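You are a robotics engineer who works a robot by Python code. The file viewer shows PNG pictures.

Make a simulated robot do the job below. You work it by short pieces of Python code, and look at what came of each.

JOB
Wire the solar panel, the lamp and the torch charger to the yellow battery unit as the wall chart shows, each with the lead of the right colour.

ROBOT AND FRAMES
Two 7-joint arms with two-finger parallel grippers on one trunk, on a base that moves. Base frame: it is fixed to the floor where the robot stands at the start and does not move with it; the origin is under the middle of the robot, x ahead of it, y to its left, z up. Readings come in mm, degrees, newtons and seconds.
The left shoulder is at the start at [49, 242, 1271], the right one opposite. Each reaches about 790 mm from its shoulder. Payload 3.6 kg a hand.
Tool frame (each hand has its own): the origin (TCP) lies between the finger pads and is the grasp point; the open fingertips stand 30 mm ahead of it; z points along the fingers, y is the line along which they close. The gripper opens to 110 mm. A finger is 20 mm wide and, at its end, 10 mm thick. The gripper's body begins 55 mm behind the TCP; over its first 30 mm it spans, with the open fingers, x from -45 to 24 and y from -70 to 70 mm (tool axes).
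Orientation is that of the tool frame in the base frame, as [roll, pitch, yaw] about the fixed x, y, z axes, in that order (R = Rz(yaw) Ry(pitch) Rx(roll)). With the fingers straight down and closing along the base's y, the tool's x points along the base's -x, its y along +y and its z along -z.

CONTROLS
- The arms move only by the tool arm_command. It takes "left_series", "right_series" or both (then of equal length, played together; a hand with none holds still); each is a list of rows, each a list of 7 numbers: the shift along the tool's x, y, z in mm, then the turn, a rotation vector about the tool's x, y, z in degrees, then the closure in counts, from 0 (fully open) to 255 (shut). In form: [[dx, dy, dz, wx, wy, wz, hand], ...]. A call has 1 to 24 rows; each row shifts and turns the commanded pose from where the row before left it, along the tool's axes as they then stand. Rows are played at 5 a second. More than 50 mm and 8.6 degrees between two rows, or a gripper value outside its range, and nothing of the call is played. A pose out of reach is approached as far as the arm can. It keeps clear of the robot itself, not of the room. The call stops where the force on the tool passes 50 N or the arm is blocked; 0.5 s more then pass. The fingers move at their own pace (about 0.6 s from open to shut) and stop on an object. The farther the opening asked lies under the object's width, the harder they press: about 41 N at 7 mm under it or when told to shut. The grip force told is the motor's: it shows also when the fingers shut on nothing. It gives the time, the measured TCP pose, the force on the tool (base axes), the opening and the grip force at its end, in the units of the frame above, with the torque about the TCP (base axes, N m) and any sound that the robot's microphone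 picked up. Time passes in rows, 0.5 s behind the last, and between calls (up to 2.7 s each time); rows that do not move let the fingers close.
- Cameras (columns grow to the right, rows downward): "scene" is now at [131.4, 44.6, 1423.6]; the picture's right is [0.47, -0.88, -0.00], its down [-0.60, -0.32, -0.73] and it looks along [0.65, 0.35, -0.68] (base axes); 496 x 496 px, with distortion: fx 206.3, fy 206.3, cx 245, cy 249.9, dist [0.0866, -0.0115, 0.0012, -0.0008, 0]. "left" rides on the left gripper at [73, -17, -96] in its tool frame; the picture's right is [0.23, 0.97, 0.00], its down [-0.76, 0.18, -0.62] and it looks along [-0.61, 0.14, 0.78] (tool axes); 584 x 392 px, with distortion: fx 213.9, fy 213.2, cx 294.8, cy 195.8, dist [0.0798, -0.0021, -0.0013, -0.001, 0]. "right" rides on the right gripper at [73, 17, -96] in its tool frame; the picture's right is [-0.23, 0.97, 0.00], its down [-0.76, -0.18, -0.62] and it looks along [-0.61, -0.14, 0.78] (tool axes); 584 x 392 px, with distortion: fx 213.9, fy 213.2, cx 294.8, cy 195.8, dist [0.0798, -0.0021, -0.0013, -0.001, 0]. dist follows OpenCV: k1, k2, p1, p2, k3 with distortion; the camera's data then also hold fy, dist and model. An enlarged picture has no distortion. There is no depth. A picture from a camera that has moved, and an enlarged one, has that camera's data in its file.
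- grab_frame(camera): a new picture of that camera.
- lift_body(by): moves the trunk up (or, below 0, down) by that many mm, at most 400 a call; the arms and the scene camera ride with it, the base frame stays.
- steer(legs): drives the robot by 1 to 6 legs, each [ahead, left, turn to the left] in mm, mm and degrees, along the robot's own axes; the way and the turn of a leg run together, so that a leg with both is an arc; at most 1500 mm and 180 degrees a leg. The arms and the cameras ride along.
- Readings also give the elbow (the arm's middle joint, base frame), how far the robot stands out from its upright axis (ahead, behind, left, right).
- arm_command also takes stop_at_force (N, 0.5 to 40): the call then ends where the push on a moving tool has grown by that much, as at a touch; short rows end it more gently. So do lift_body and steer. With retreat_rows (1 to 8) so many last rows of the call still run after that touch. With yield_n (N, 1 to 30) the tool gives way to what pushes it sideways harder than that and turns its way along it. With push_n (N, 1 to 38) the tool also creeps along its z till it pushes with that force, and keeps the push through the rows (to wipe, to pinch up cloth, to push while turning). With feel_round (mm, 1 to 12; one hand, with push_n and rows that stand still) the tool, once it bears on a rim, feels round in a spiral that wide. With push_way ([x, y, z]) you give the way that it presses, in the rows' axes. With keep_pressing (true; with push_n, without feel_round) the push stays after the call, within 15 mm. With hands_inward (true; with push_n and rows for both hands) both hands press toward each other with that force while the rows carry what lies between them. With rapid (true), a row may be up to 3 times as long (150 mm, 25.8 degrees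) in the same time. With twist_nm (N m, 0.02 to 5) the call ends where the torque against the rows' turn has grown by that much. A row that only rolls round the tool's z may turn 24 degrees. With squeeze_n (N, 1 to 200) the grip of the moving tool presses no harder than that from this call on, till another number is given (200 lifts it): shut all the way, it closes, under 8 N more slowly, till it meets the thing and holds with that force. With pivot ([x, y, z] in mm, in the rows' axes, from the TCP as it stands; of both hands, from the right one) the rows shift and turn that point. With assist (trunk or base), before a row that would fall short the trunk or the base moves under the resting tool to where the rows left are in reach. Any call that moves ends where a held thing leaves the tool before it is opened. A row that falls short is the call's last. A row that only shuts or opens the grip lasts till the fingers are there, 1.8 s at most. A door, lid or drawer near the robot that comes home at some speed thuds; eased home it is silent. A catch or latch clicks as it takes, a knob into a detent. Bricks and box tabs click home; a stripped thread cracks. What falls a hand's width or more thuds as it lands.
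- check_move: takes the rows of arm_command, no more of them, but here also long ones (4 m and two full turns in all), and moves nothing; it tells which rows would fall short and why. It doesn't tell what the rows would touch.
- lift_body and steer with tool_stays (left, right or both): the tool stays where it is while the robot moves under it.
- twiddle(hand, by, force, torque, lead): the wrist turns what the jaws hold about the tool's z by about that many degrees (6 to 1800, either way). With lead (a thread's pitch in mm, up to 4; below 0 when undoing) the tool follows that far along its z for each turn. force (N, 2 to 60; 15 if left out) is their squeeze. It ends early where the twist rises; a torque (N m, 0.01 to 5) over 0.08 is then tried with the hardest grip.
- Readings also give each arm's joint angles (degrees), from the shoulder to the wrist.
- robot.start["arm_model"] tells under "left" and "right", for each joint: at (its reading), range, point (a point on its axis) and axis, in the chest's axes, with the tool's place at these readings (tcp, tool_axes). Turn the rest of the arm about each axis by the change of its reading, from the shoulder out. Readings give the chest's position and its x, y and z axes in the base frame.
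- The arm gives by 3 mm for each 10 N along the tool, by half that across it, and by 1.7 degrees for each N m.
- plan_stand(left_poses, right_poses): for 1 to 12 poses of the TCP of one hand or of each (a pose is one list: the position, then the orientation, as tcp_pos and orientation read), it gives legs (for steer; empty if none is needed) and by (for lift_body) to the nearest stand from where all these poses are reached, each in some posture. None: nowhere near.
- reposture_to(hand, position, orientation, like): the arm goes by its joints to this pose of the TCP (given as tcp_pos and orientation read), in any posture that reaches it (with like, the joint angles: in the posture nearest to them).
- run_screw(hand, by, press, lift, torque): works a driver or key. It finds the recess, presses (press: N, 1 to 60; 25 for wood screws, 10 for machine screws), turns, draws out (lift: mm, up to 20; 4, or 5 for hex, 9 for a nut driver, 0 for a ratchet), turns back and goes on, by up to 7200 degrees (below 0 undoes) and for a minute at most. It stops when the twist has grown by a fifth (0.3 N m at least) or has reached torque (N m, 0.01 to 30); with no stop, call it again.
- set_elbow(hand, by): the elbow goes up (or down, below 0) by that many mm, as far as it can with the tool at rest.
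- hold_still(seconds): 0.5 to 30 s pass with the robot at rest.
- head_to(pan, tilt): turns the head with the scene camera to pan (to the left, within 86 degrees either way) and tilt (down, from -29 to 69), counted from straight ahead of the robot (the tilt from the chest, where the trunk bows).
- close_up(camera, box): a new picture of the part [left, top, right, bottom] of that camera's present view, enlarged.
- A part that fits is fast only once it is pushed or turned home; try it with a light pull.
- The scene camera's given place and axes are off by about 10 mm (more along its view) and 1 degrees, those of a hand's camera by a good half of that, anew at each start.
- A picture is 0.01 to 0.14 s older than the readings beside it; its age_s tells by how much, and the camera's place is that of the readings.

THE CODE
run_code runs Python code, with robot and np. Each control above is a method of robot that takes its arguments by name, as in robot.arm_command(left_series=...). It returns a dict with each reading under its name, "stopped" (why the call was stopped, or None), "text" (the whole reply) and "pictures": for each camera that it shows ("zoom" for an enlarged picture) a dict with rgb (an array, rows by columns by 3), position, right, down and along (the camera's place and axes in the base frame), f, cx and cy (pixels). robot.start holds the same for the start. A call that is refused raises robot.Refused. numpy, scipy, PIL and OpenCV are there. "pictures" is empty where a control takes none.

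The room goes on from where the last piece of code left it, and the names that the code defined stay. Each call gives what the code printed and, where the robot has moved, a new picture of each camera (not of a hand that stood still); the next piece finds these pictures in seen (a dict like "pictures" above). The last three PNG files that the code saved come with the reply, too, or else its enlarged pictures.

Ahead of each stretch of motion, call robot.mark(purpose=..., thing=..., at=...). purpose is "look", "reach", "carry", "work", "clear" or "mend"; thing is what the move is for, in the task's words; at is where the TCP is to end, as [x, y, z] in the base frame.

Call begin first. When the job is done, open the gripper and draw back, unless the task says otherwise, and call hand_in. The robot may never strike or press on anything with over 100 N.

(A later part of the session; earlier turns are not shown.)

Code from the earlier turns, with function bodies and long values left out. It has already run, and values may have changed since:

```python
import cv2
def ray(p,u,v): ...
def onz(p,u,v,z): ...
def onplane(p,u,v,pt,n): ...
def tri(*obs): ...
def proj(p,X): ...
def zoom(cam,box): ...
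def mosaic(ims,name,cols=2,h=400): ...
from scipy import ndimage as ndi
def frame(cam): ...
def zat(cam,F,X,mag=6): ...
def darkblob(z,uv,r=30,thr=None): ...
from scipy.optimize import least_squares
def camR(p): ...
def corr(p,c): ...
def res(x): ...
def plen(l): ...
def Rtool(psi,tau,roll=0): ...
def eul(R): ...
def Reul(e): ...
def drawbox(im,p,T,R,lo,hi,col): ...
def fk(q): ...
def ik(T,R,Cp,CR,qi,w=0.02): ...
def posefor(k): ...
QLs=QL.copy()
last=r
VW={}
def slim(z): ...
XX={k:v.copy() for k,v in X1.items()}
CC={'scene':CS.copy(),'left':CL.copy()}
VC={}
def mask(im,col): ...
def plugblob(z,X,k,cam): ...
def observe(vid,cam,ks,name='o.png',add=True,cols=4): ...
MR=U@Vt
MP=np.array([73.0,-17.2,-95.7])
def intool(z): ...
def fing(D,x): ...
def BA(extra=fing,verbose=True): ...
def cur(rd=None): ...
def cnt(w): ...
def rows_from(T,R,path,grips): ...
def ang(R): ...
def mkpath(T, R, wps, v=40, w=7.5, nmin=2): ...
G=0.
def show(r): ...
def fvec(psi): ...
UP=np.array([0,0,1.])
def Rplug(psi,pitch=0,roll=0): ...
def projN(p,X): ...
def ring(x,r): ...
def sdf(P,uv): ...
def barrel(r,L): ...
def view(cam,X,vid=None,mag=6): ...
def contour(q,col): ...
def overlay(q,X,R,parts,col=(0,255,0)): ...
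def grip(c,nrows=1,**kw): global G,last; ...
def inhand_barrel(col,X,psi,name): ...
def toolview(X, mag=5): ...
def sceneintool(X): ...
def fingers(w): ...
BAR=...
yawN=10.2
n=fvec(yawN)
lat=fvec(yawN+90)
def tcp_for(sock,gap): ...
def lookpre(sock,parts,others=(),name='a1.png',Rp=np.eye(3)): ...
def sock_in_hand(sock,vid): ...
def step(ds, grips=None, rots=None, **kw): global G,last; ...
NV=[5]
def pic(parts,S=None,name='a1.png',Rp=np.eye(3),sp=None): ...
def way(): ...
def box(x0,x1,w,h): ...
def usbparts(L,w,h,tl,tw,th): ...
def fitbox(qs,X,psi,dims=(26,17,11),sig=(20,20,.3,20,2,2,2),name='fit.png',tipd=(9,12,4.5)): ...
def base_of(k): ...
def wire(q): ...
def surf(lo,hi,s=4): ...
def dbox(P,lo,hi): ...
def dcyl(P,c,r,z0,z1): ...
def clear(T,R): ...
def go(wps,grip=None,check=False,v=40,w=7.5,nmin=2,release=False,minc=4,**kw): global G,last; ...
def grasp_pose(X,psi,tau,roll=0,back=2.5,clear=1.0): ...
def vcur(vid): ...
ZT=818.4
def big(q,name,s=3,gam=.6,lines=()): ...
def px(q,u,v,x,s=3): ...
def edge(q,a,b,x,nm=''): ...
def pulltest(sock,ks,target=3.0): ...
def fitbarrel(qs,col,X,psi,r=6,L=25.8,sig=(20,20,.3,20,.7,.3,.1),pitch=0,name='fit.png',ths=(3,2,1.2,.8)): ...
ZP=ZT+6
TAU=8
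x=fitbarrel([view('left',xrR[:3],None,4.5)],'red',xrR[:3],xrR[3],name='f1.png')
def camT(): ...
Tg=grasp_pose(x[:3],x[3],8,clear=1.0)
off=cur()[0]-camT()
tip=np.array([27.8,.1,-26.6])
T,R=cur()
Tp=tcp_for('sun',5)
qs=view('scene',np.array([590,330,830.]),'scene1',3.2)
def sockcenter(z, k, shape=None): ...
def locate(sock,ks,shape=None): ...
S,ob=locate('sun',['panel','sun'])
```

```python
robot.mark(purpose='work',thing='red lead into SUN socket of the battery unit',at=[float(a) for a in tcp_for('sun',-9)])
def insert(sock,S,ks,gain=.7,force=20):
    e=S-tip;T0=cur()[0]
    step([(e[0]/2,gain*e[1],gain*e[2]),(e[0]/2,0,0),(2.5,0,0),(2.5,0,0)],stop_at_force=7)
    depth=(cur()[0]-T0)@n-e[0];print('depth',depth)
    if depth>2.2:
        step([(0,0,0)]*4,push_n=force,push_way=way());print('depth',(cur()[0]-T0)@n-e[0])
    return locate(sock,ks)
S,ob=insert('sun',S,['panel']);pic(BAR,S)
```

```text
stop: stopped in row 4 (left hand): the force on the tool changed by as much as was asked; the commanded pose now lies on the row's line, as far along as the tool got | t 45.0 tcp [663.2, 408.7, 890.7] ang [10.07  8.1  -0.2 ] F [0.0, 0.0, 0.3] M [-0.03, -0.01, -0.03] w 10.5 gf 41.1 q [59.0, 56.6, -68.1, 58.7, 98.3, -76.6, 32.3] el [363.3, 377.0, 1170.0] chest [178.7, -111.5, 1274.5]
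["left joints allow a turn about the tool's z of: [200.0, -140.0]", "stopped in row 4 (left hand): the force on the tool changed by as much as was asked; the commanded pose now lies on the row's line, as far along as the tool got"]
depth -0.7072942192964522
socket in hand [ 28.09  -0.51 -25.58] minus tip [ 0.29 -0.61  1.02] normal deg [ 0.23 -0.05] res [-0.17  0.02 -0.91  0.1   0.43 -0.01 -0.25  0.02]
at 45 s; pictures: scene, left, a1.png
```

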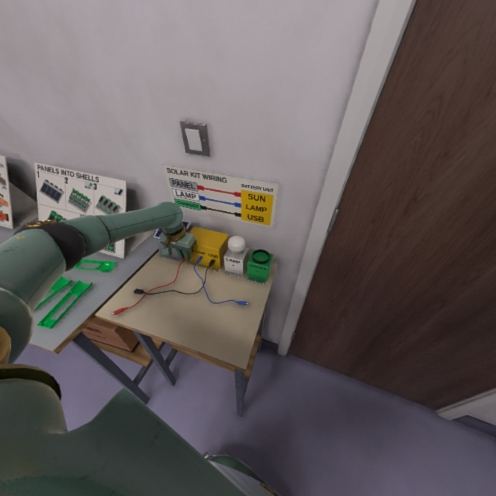

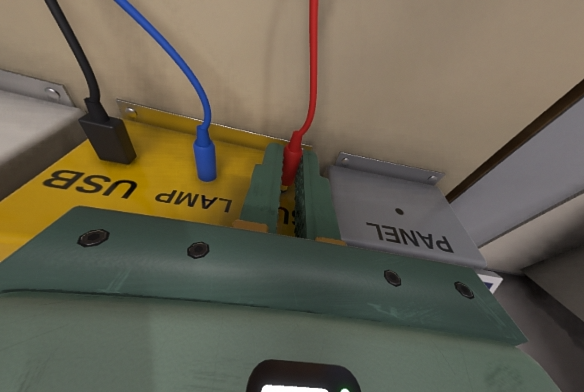

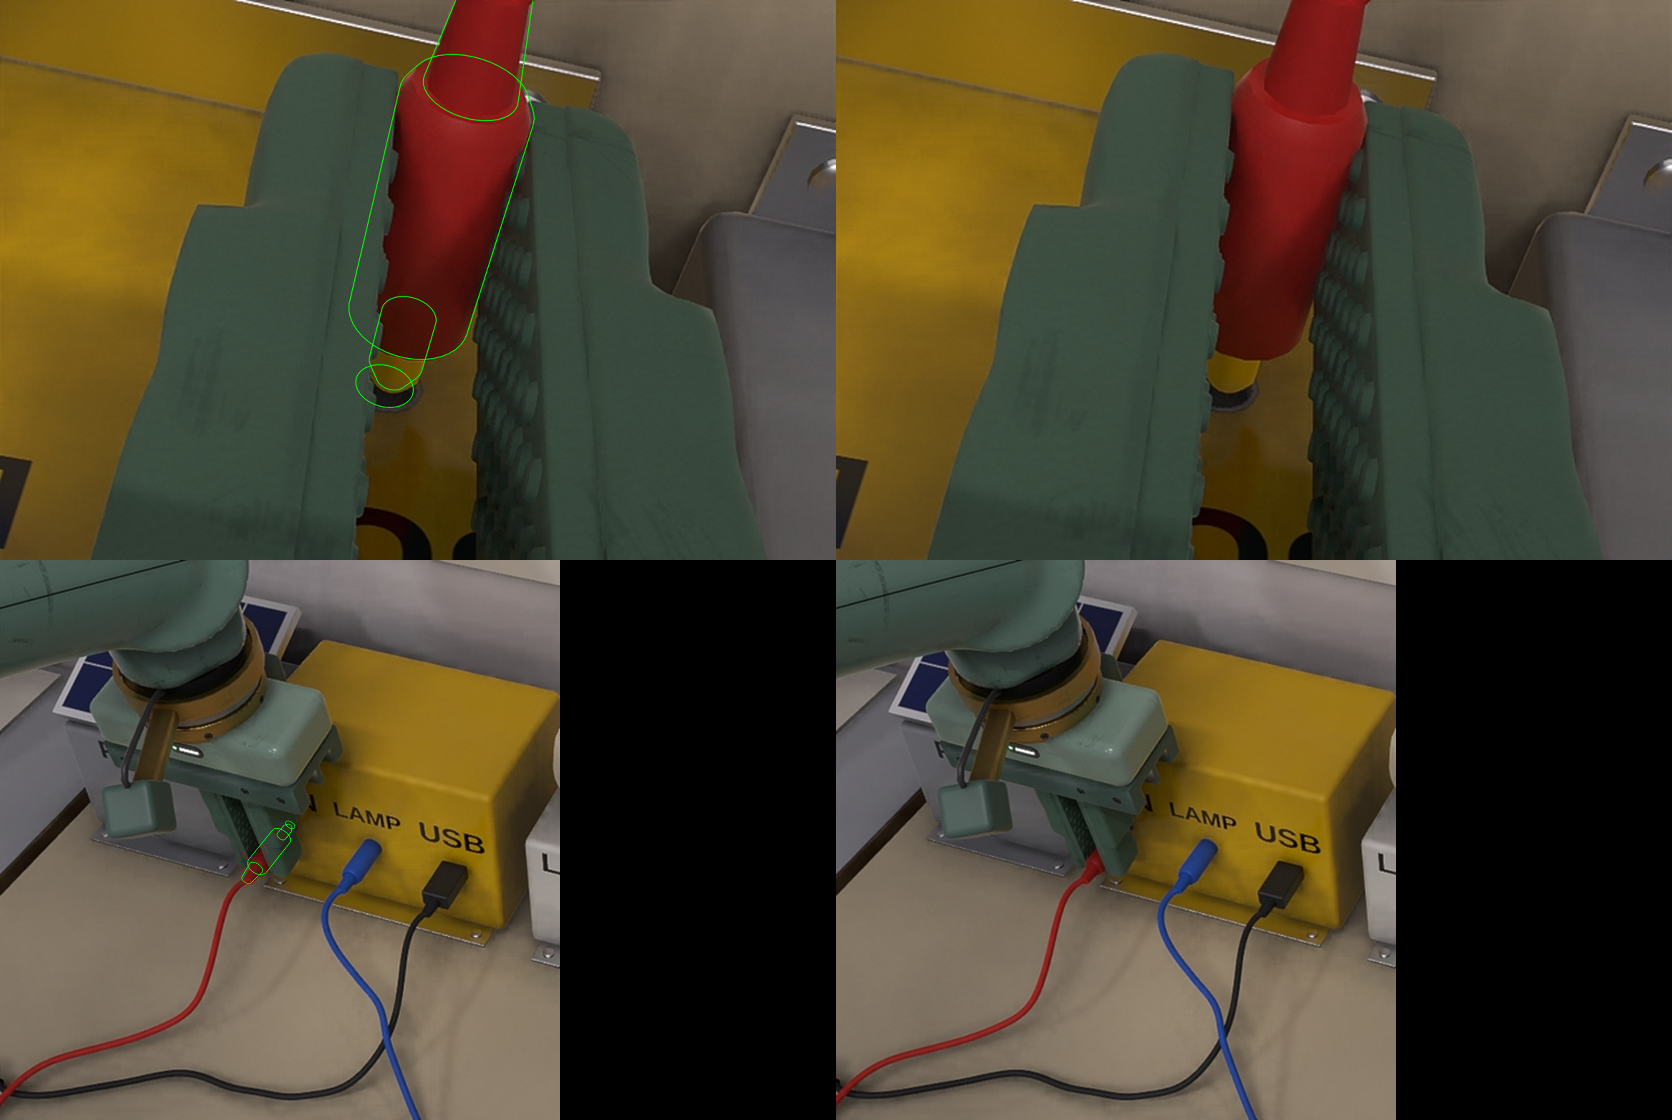

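```python
def insert2(sock,first,ks,d0=0,force=20):
    T0=cur()[0]
    step([first,(2,0,0),(2,0,0),(2,0,0)],stop_at_force=9)
    depth=(cur()[0]-T0)@n-d0;print('depth',depth)
    if depth>2.2:
        step([(0,0,0)]*4,push_n=force,push_way=way());print('depth',(cur()[0]-T0)@n-d0)
    return locate(sock,ks)
S,ob=insert2('sun',(0,-.1,.8),['panel'],.3);pic(BAR,S)
```

```text
stop: None | t 46.1 tcp [664.9, 407.4, 889.6] ang [10.09  7.8  -0.1 ] F [-5.7, -2.1, 1.6] M [-0.06, 0.07, -0.05] w 10.5 gf 40.8 q [59.6, 55.4, -68.0, 56.6, 98.6, -77.4, 31.4] el [367.5, 371.9, 1167.4] chest [177.5, -112.2, 1273.5]
["left joints allow a turn about the tool's z of: [200.0, -140.0]"]
depth 2.089481145785827
socket in hand [ 25.14   0.25 -26.16] minus tip [-2.66  0.15  0.44] normal deg [0.35 0.22] res [-0.1  -0.03 -0.52 -0.16  0.27  0.04 -0.14 -0.01]
at 46 s; pictures: scene, left, a1.png
```

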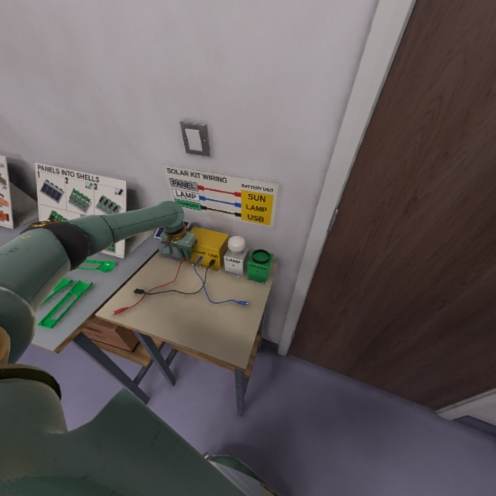

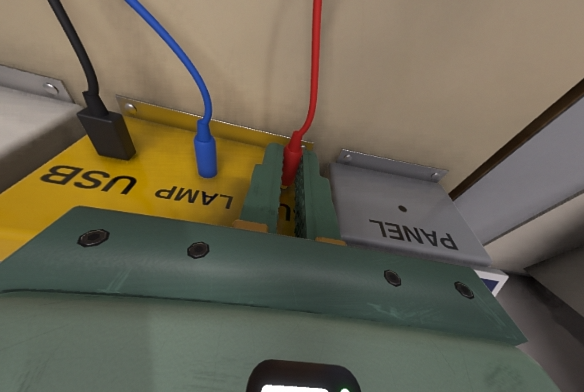

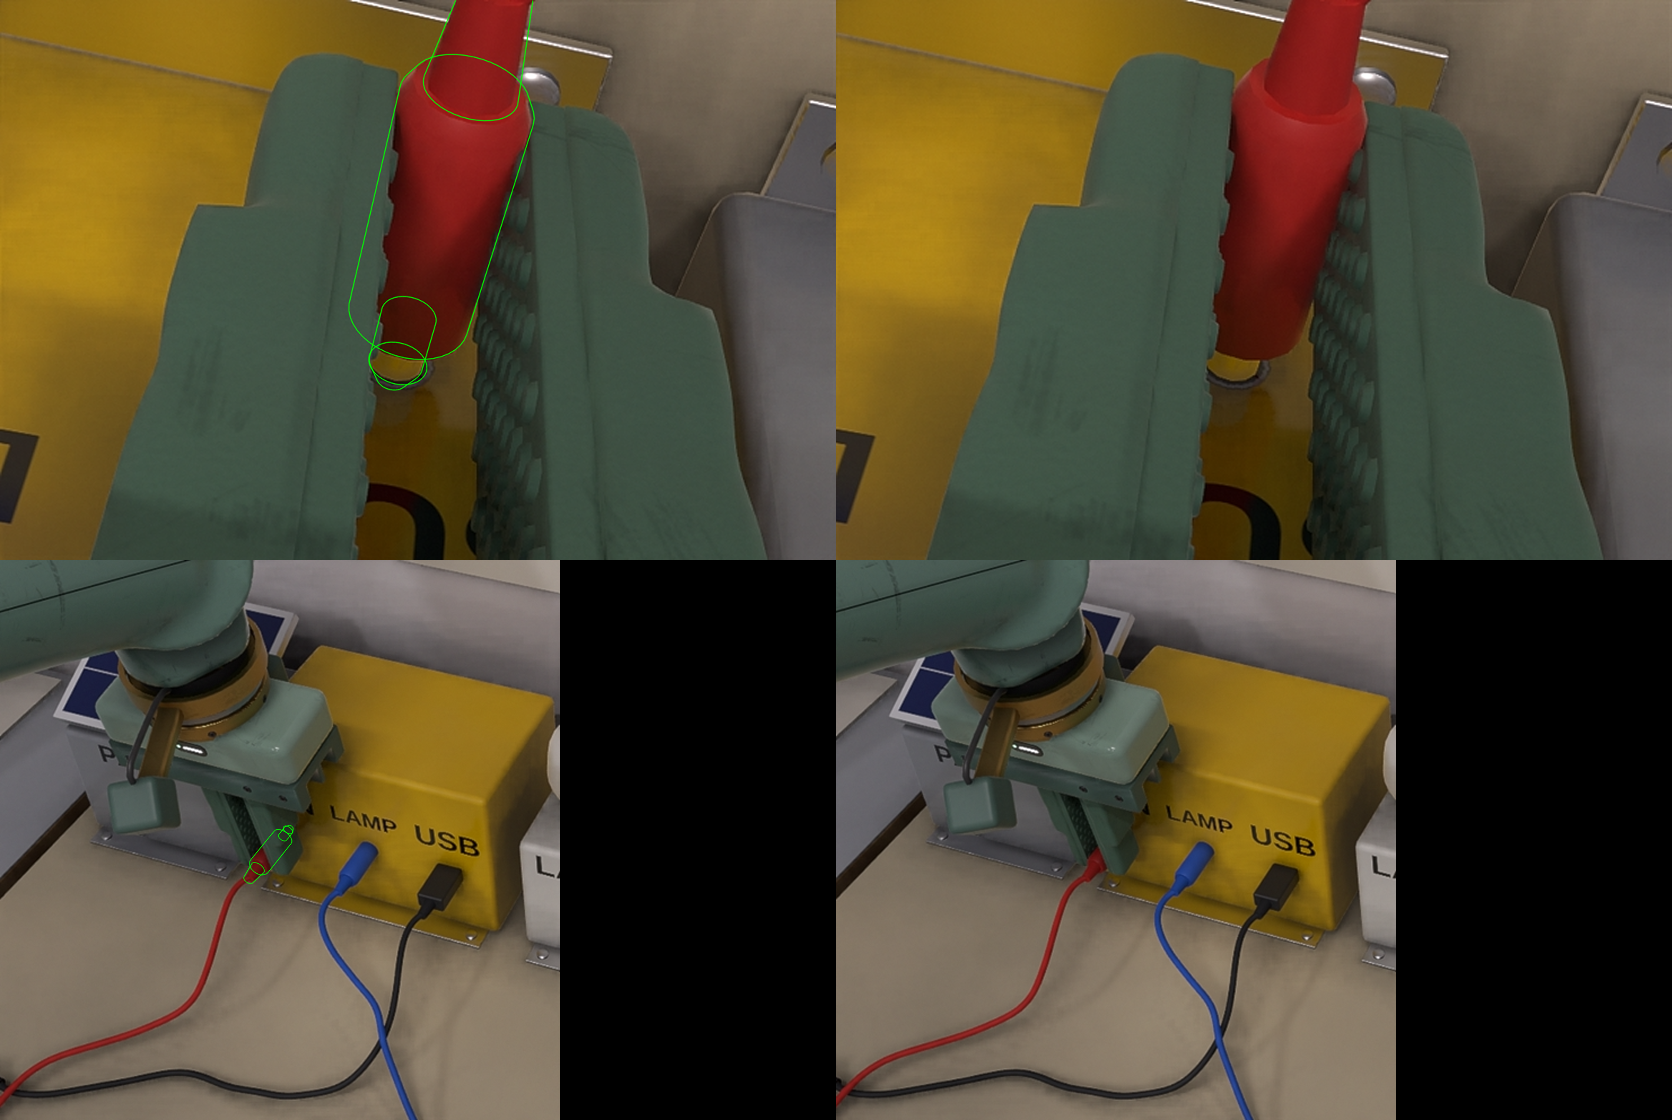

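```python
step([(0,0,0)]*4,push_n=22,push_way=way())
S,ob=locate('sun',['panel']);pic(BAR,S)
```

```text
stop: None | t 47.3 tcp [672.7, 409.1, 890.4] ang [ 9.9  7.6 -0. ] F [-7.9, -3.4, 0.8] M [-0.1, 0.18, -0.09] w 10.5 gf 40.8 q [60.4, 53.6, -67.7, 53.2, 98.9, -78.0, 29.7] el [377.7, 364.7, 1163.8] chest [177.2, -112.4, 1273.5]
['left_mean force: [-8.49, -4.04, 0.93]', "left joints allow a turn about the tool's z of: [200.0, -140.0]", 'heard: snap']
socket in hand [ 18.54   0.05 -25.98] minus tip [-9.26 -0.05  0.62] normal deg [0.45 0.52] res [ 0.11  0.02  0.57  0.1  -0.3  -0.02  0.15  0.01]
at 47 s; pictures: scene, left, a1.png
```

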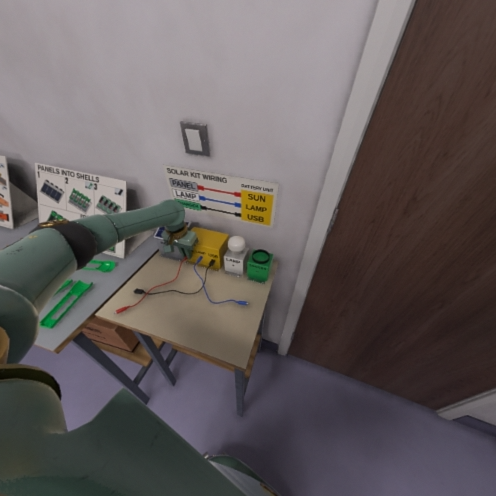

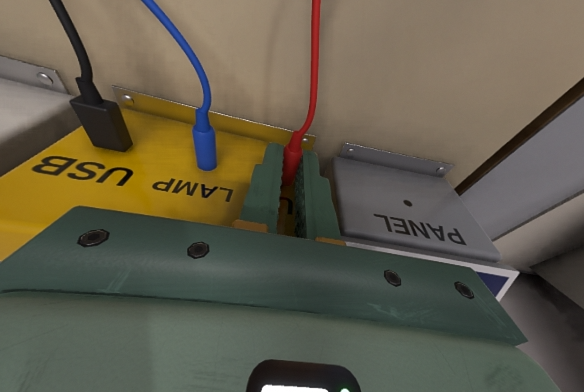

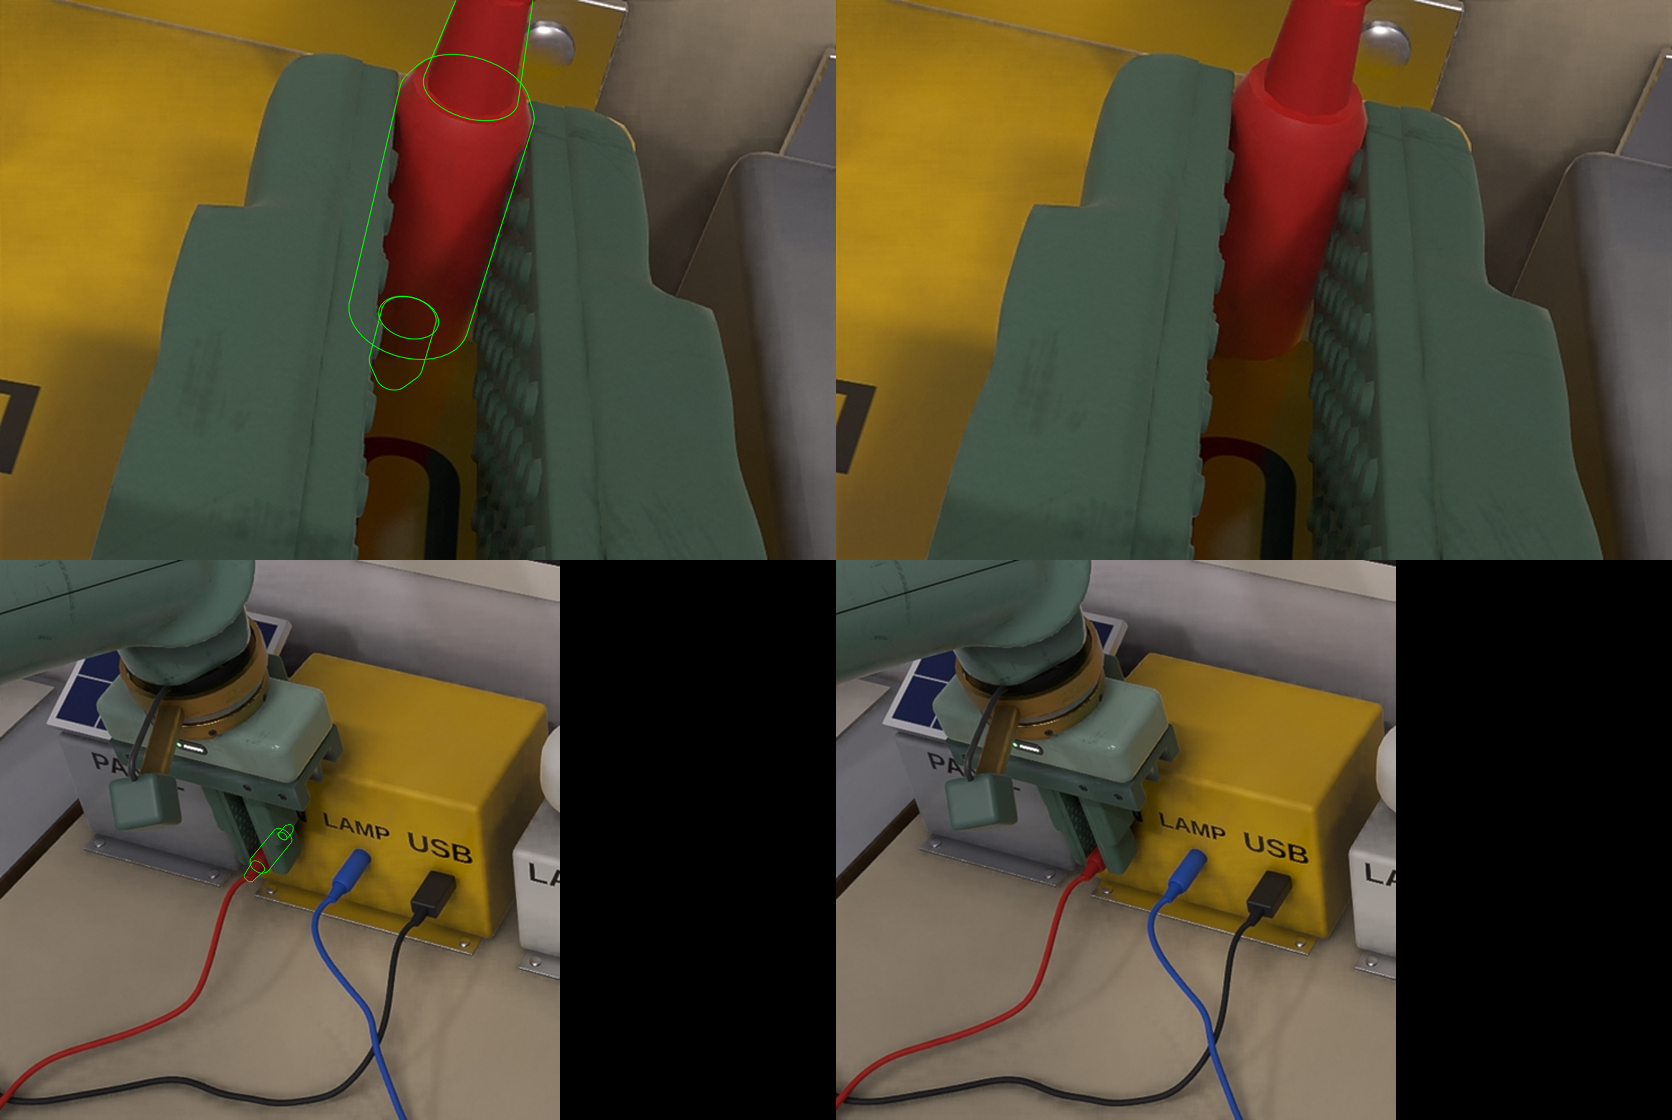

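```python
S,ob=pulltest('sun',['panel'],2.8)
qs=view('scene',np.array([470,430,830.]),'scene1',5);mosaic([qs['rgb']],'s.png',1,992)
d,c=plugblob(zat('scene',corr(frame('scene'),CC['scene']),np.array([410,450,ZP])),np.array([410,450,ZP]),'redL','scene')
X=onz(corr(zat('scene',corr(frame('scene'),CC['scene']),np.array([410,450,ZP])),CC['scene']),*c,ZP);print(X)
xrL=fitbarrel([view('scene',X,'scene1',10)],'red',X+fvec(160)*2,160,name='f1.png')
```

```text
stop: None | t 48.1 tcp [672.7, 408.9, 890.2] ang [10.3  8.  -0. ] F [3.4, 0.6, -1.7] M [0.04, -0.06, -0.02] w 10.5 gf 40.9 q [60.0, 54.6, -67.8, 55.2, 98.2, -77.4, 31.3] el [371.1, 367.7, 1166.8] chest [180.0, -111.7, 1273.4]
['left_mean force: [3.97, 0.61, -2.47]', "left joints allow a turn about the tool's z of: [200.0, -140.0]"]
socket in hand [ 17.9   -0.07 -25.84] minus tip [-9.9  -0.17  0.76] normal deg [-0.18  0.04] res [ 0.07 -0.17  0.39 -0.9  -0.17  0.19  0.1  -0.1 ]
[414.41 456.37 824.4 ]
fit [412.97 456.96 824.4  152.37   0.01   6.02  25.8 ] [(200, 0.33)]
at 48 s; pictures: scene, s.png, f1.png
```

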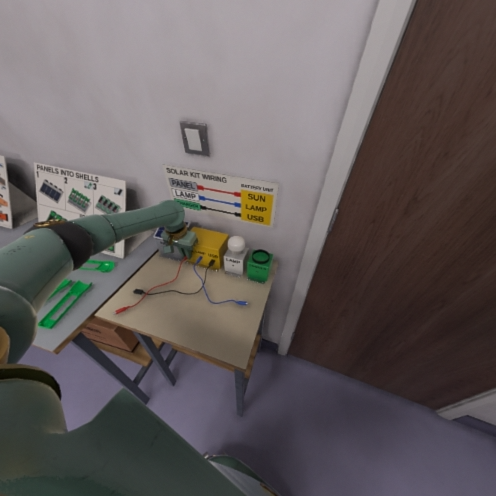

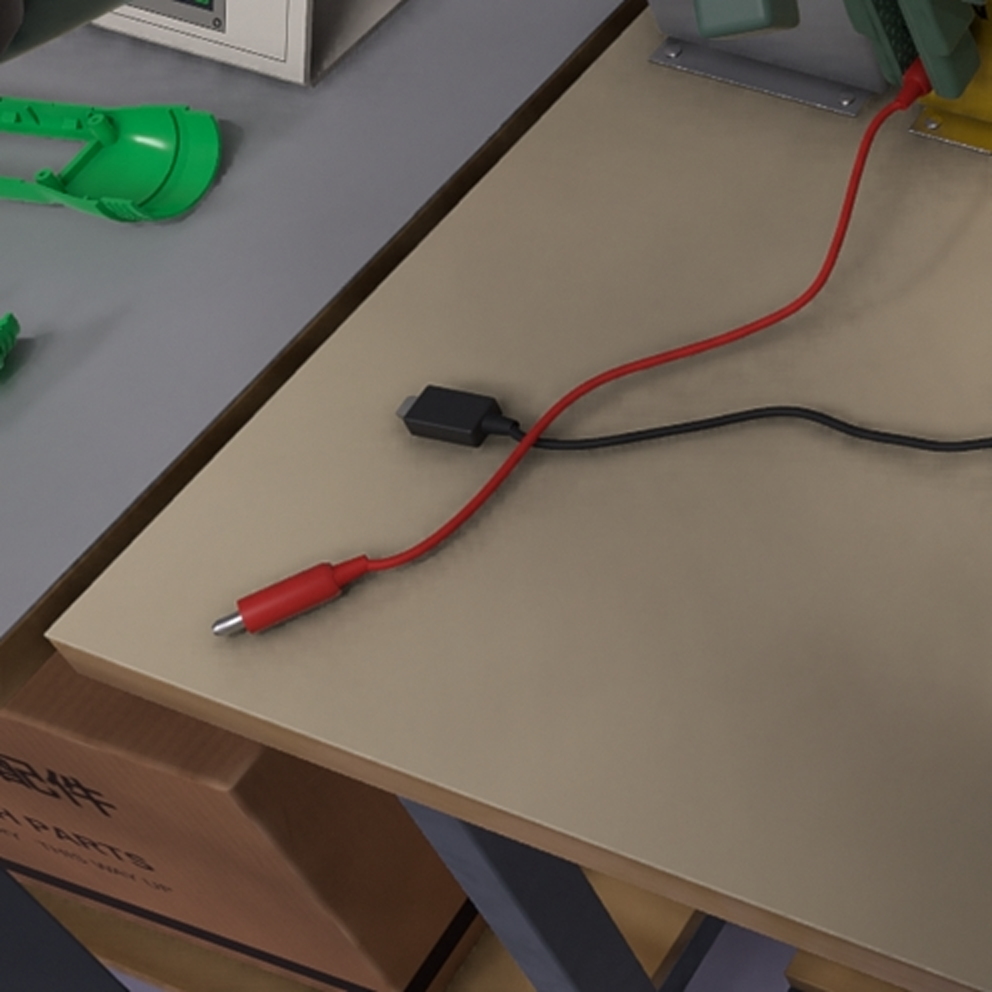

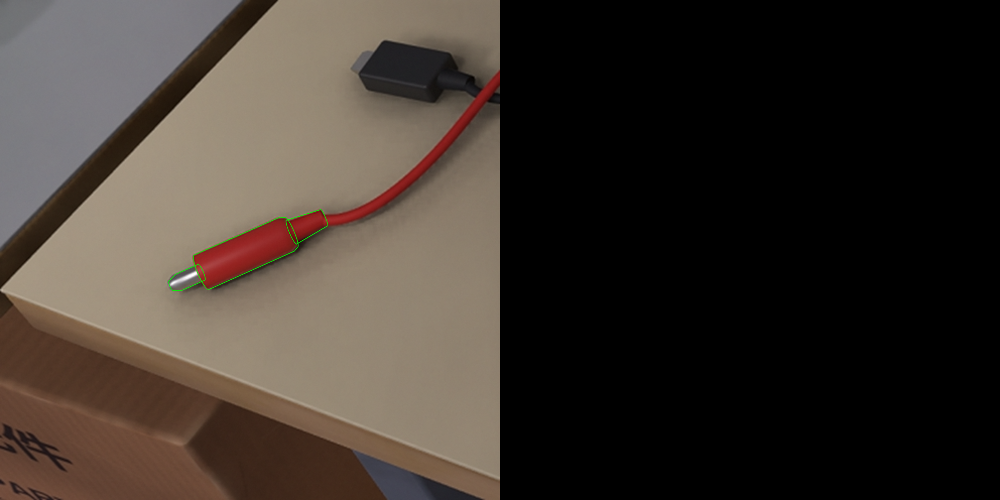

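```python
Cp=np.array(last['chest position']);CR=np.array(last['chest axes']).T;qn=np.array(last['left_joint angles'])
QL=QLs.copy()
for psi in(152,145,138,130):
    q,e,el=ik(grasp_pose(xrL[:3],psi,8),Rtool(psi,8),Cp,CR,np.array([55,70,-75,85,95,-76,160.]));print(psi,q.round(),round(e,2),el.round())
T,R=cur()
for psi in(152,145,138):
    Tg=grasp_pose(xrL[:3],psi,8)
    path=mkpath(T,R,[(T+UP*22-n*12,(yawN+4,8,0)),([550,435,915],(75,8,0)),(Tg+UP*22,(psi,8,0))],32,8.2)+[(Tg,Rtool(psi,8))]
    rows=rows_from(T,R,path,[cnt(30)]*len(path));print(psi,len(rows),robot.check_move(left_series=rows)['text'])
```

```text
152 [ 103.   84. -147.   90.  105.  -56.  172.] 9.61 [ 252.  438. 1254.]
145 [ 103.   85. -147.   93.   99.  -57.  172.] 0.87 [ 247.  439. 1254.]
138 [ 34.  87. -73.  94.  94. -63. 168.] 0.01 [ 228.  440. 1239.]
130 [ 31.  88. -71.  95.  92. -62. 161.] 0.01 [ 226.  441. 1240.]
152 20 every row is in reach
145 19 every row is in reach
138 18 every row is in reach
at 48 s; pictures: scene
```

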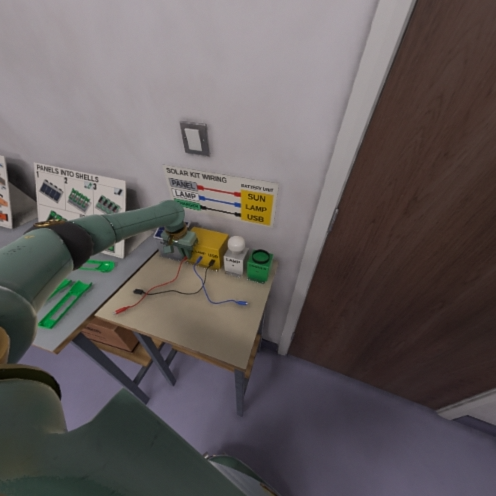

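```python
T,R=cur();robot.mark(purpose='clear',thing='red lead',at=[float(a) for a in T])
grip(cnt(28));psi=146
Tg=grasp_pose(xrL[:3],psi,8,clear=1.2)
robot.mark(purpose='reach',thing='red lead',at=[float(a) for a in Tg])
go([(T+UP*24-n*8,(yawN+3,8,0)),([550,435,918],(75,8,0)),(Tg+UP*22,(psi,8,0))],v=32,w=8)
x=fitbarrel([view('left',xrL[:3],None,4.5)],'red',xrL[:3],xrL[3],name='f1.png')
```

```text
stop: None | t 49.8 tcp [672.6, 408.8, 890.2] ang [10.4  7.9 -0. ] F [-0.3, 1.5, 0.1] M [-0.04, -0.02, -0.01] w 28.6 gf 0.0 q [60.1, 54.2, -67.7, 54.7, 98.2, -77.5, 31.1] el [372.9, 366.9, 1167.9] chest [178.6, -112.5, 1274.1]
['left_mean force: [0.65, 0.12, -0.66]', "left joints allow a turn about the tool's z of: [200.0, -140.0]"]
19 rows, clearance ('blamp', 34.7)
every row is in reach
stop: None | t 54.2 tcp [416.1, 457.4, 870.9] ang [145.59   7.6    0.69] F [-0.2, -0.2, -0.1] M [0.01, -0.01, -0.04] w 28.6 gf 0.0 q [41.4, 89.8, -78.3, 95.0, 99.6, -65.4, 172.5] el [222.7, 442.8, 1249.4] chest [178.5, -112.5, 1274.1]
["left joints allow a turn about the tool's z of: [340.0, 0.0]"]
err [-2.12  4.25 -1.34] [-0.46 -0.39  0.69]
fit [411.5  458.34 824.4  152.6   -0.05   5.95  25.8 ] [(350, 0.32)]
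at 54 s; pictures: scene, left, f1.png
```

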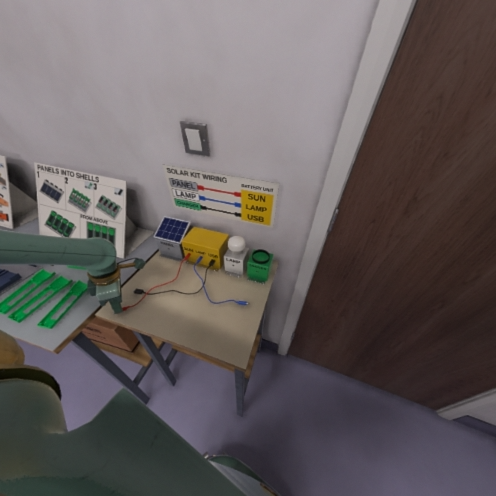

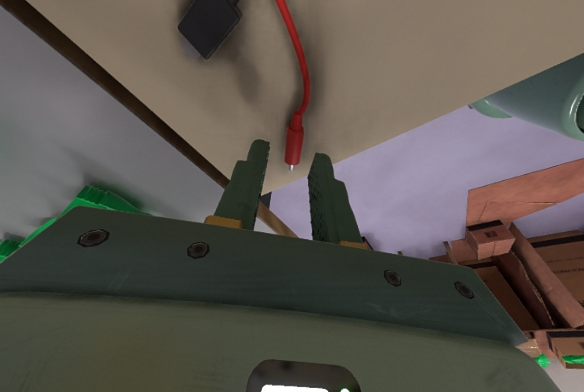

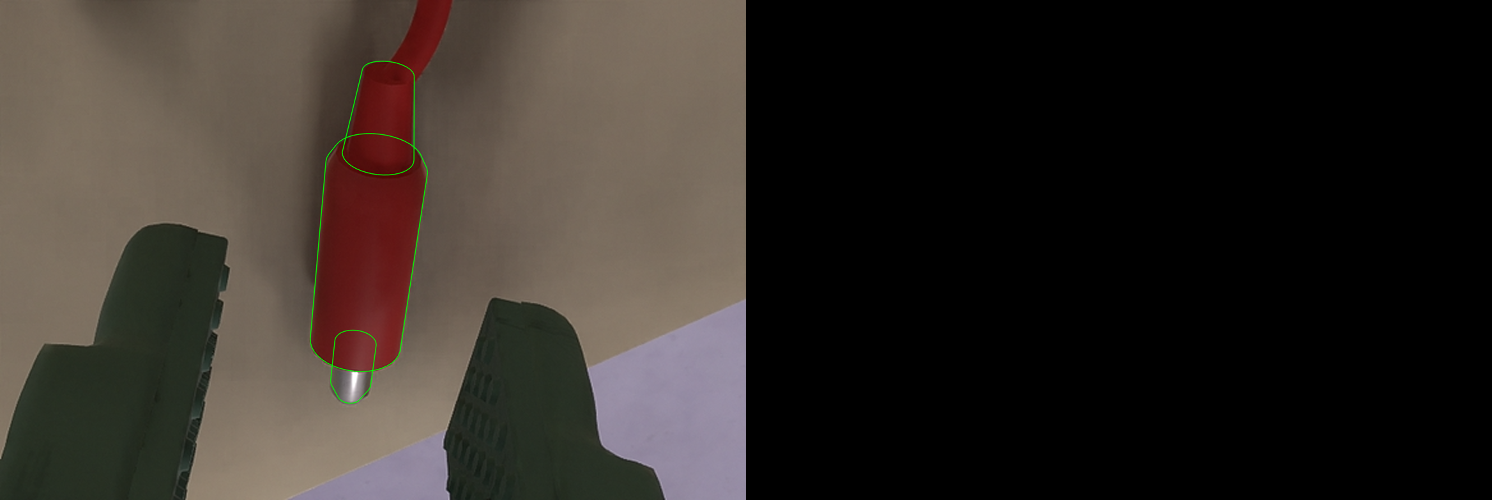

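```python
Tc=Tg+UP*22;Tg=grasp_pose(x[:3],143,8,clear=1.1)
path=mkpath(Tc,Rtool(146,8),[(Tg,(143,8,0))],12,7.5);rows=rows_from(Tc,Rtool(146,8),path,[G]*len(path))
last=robot.arm_command(left_series=rows,stop_at_force=4);show(last);T,R=cur();print(T-Tg)
Xh=Rtool(0,TAU)@R.T@(x[:3]-T);print(Xh);pic(BAR,Rp=Rplug(x[3]-ang(R)[0]))
```

```text
stop: stopped in row 3 (left hand): the force on the tool changed by as much as was asked; the commanded pose now lies on the row's line, as far along as the tool got | t 56.0 tcp [414.7, 456.9, 852.3] ang [142.83   7.8    0.2 ] F [-1.1, -0.3, 1.9] M [0.05, 0.02, 0.04] w 28.5 gf 0.1 q [39.8, 87.4, -79.2, 93.1, 96.3, -62.3, 170.3] el [228.7, 442.1, 1240.7] chest [178.3, -112.5, 1274.1]
["left joints allow a turn about the tool's z of: [340.0, 0.0]", "stopped in row 3 (left hand): the force on the tool changed by as much as was asked; the commanded pose now lies on the row's line, as far along as the tool got"]
[-2.03  2.48  1.29]
[  3.15   0.68 -27.48]
at 56 s; pictures: scene, left, a1.png
```

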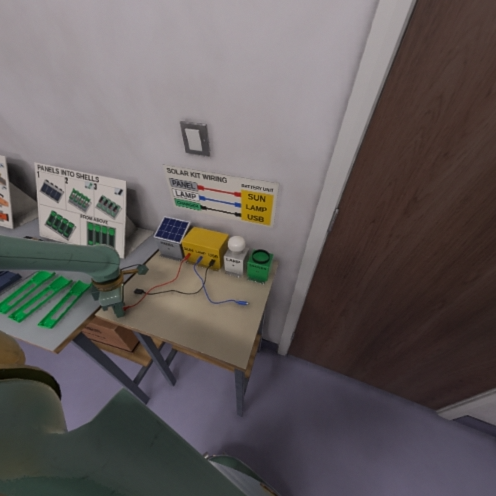

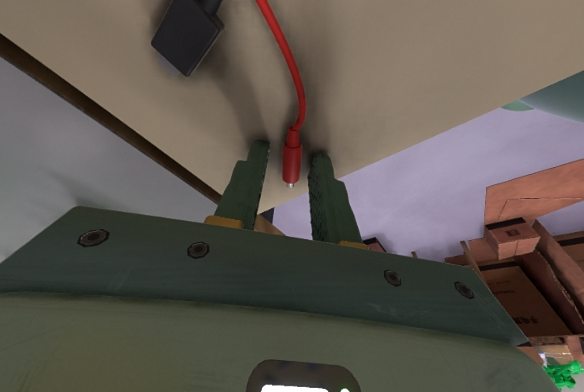

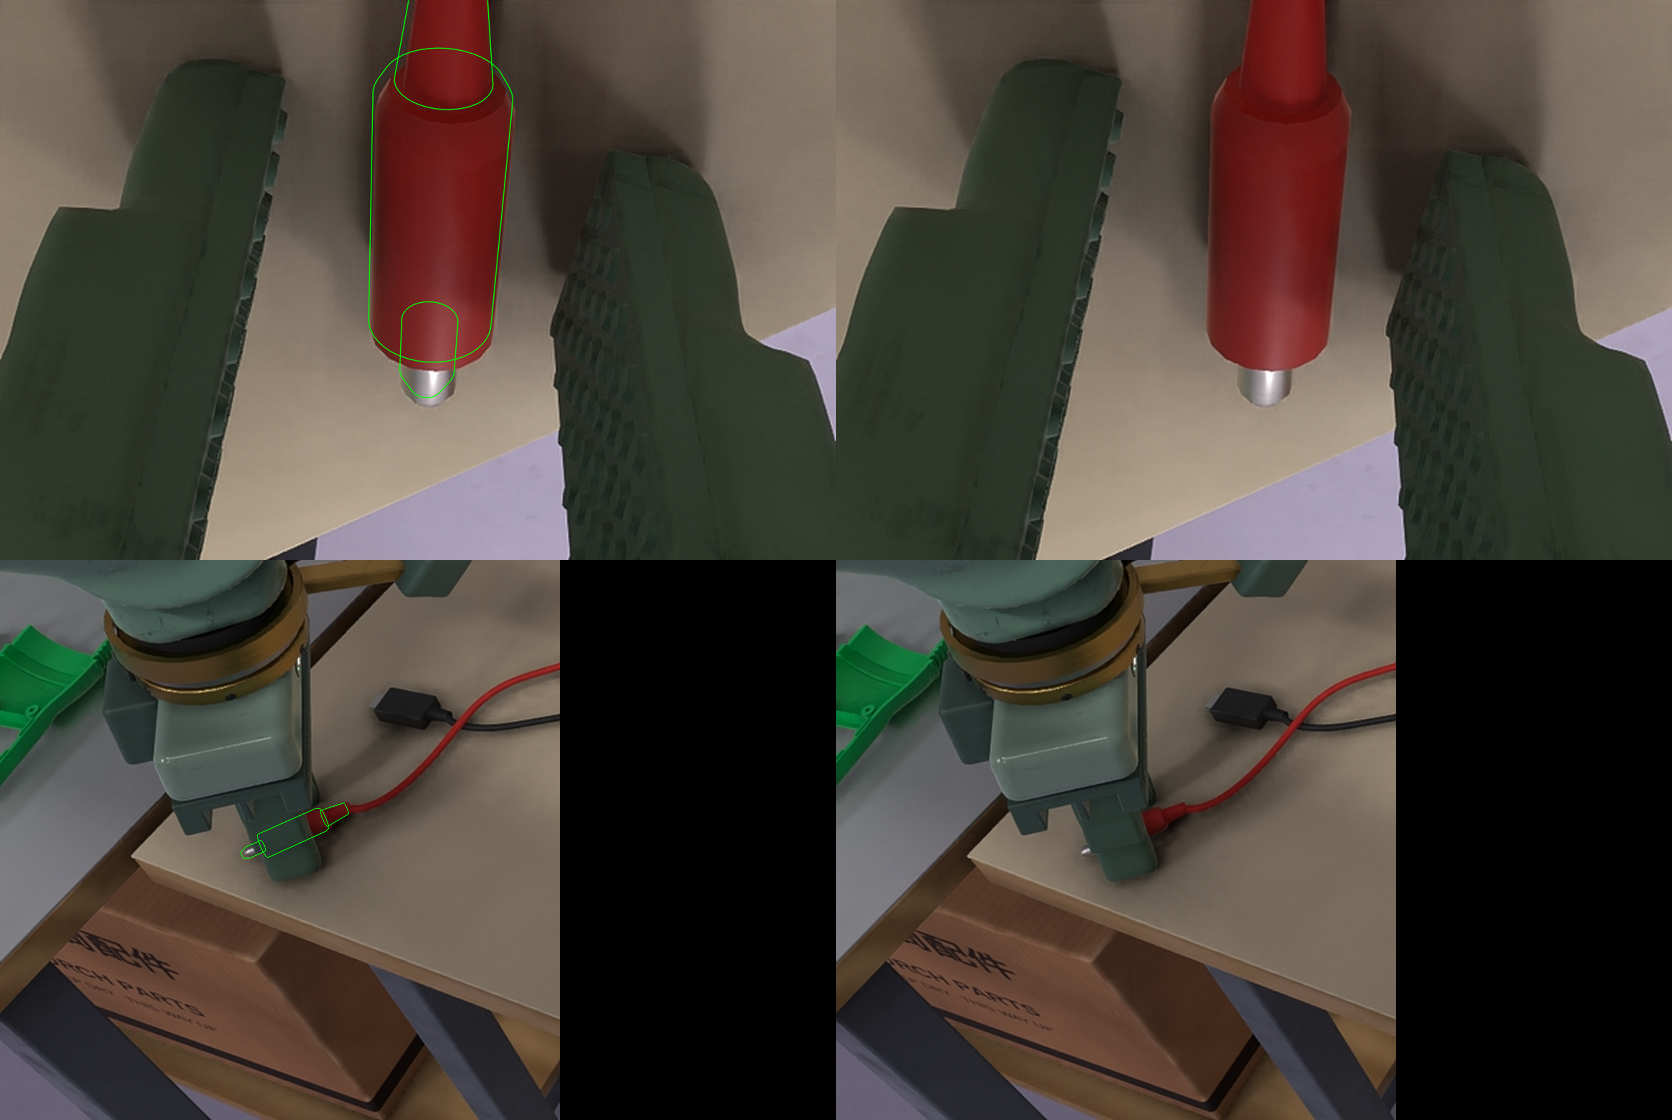

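```python
step([(-3.2,.4,.5),(0,0,0)],grips=[cnt(20),255])
Xh=np.array([5.8,0,-26.2]);pic(BAR)
```

```text
stop: None | t 56.9 tcp [418.4, 454.7, 850.6] ang [142.83   7.8    0.2 ] F [0.7, -0.6, 0.4] M [0.01, 0.03, -0.01] w 10.5 gf 40.7 q [40.0, 87.2, -79.1, 93.3, 96.3, -62.9, 170.9] el [231.3, 440.6, 1240.1] chest [178.6, -112.4, 1274.1]
["left joints allow a turn about the tool's z of: [340.0, 0.0]"]
at 57 s; pictures: scene, left, a1.png
```

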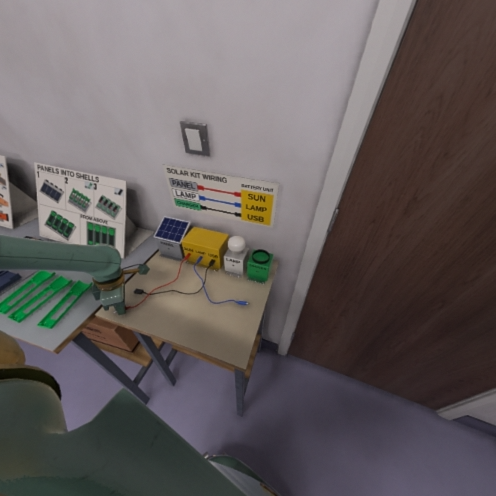

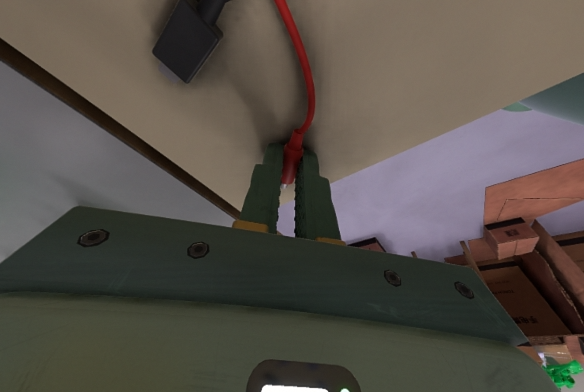

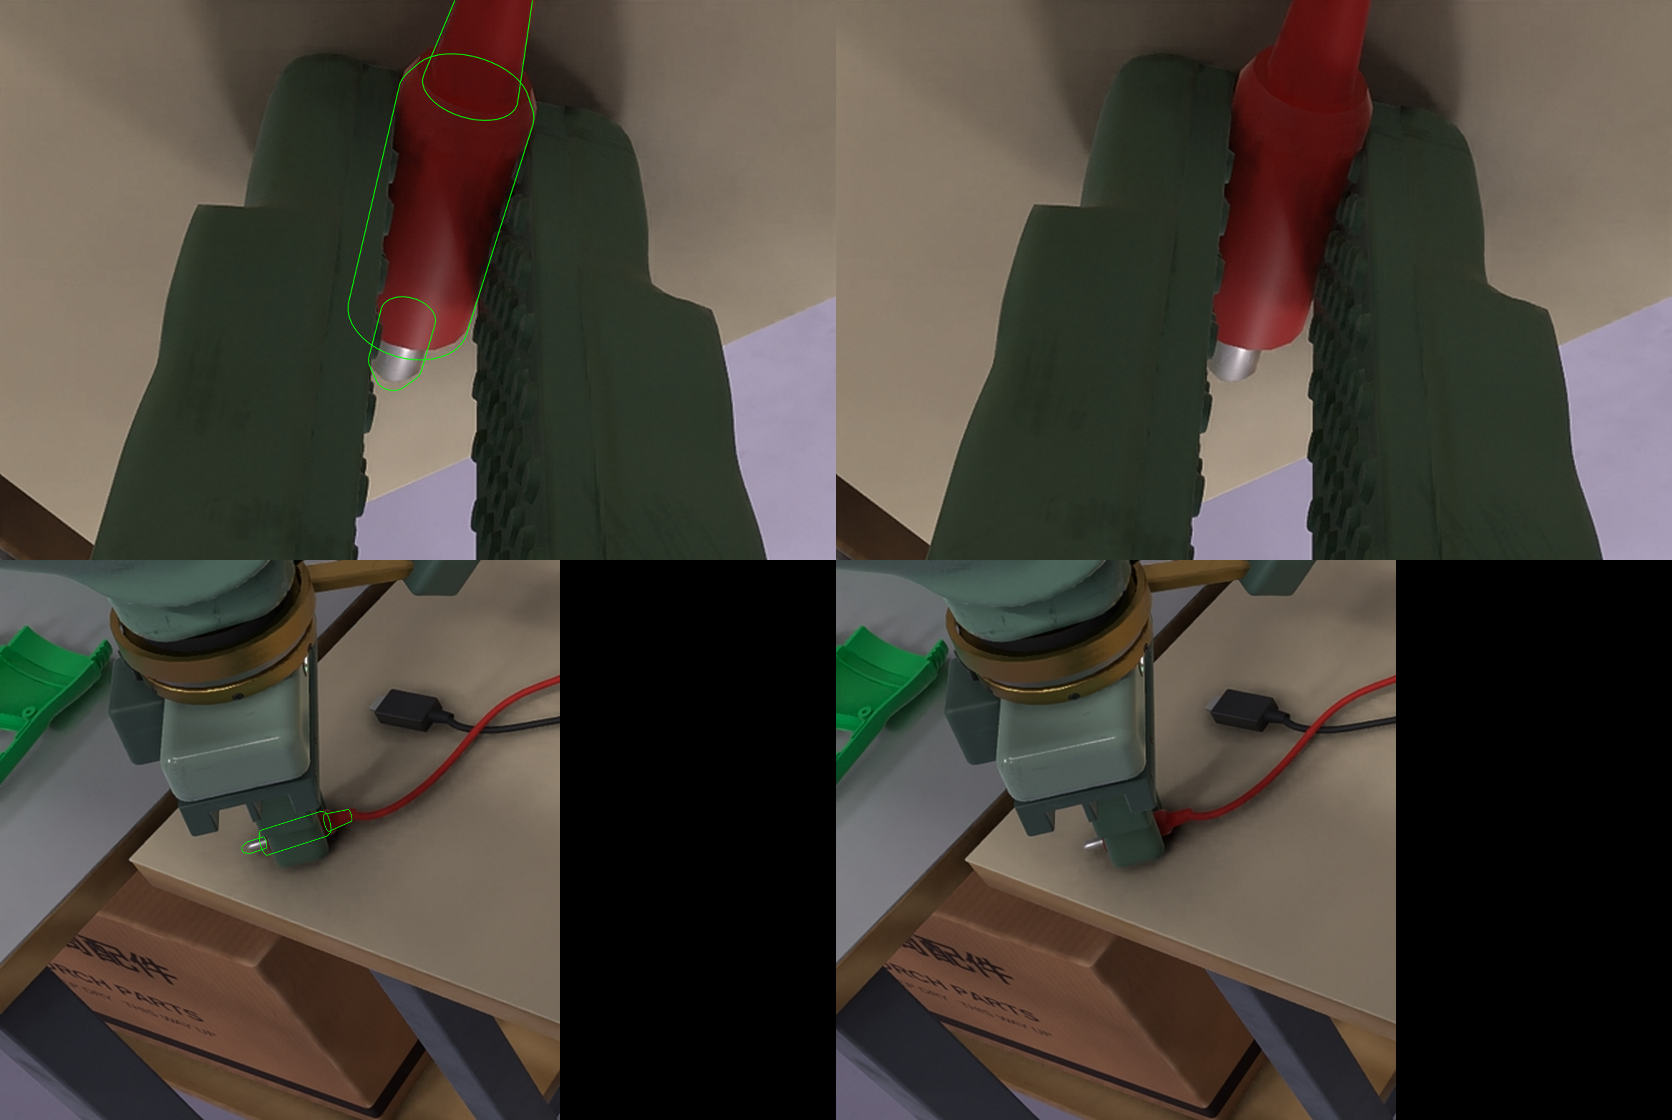

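```python
Xh=np.array([4.4,.1,-26.0]);tip=Xh+[21.7,0,0];T,R=cur();Tp=tcp_for('panel',4)+UP*.8
print('sign corner',onz(qs,308/2,84/2,ZT))
robot.mark(purpose='carry',thing='red lead to the solar panel',at=[float(a) for a in Tp])
ok=go([([436,480,882],(128,8,0)),([525,525,900],(75,8,0)),([605,504,893],(20,8,0)),(Tp-n*10,(yawN,8,0)),(Tp,(yawN,8,0))],v=30,w=8)
S,ob=locate('panel',['panel']);pic(BAR,S)
qs=view('scene',np.array([590,330,830.]),'scene1',3.2);mosaic([qs['rgb']],'s.png',1,900)
```

```text
sign corner [574.6  659.61 818.4 ]
19 rows, clearance ('blamp', 25.1)
every row is in reach
stop: None | t 61.1 tcp [644.7, 496.0, 891.0] ang [10.53  7.9   0.2 ] F [0.1, -0.3, -0.1] M [0.01, -0.02, 0.02] w 10.5 gf 40.9 q [58.3, 54.1, -59.4, 37.4, 100.8, -78.1, 11.5] el [372.6, 369.1, 1165.6] chest [178.4, -112.4, 1274.1]
["left joints allow a turn about the tool's z of: [180.0, -160.0]"]
err [-0.76 -0.79  0.03] [ 0.21 -0.11  0.23]
socket in hand [ 31.23   1.84 -26.42] minus tip [ 5.13  1.74 -0.42] normal deg [-0.07  0.11] res [-0.5   0.   -2.65  0.02 -0.13 -0.   -0.55 -0.01]
at 61 s; pictures: scene, left, a1.png, s.png
```

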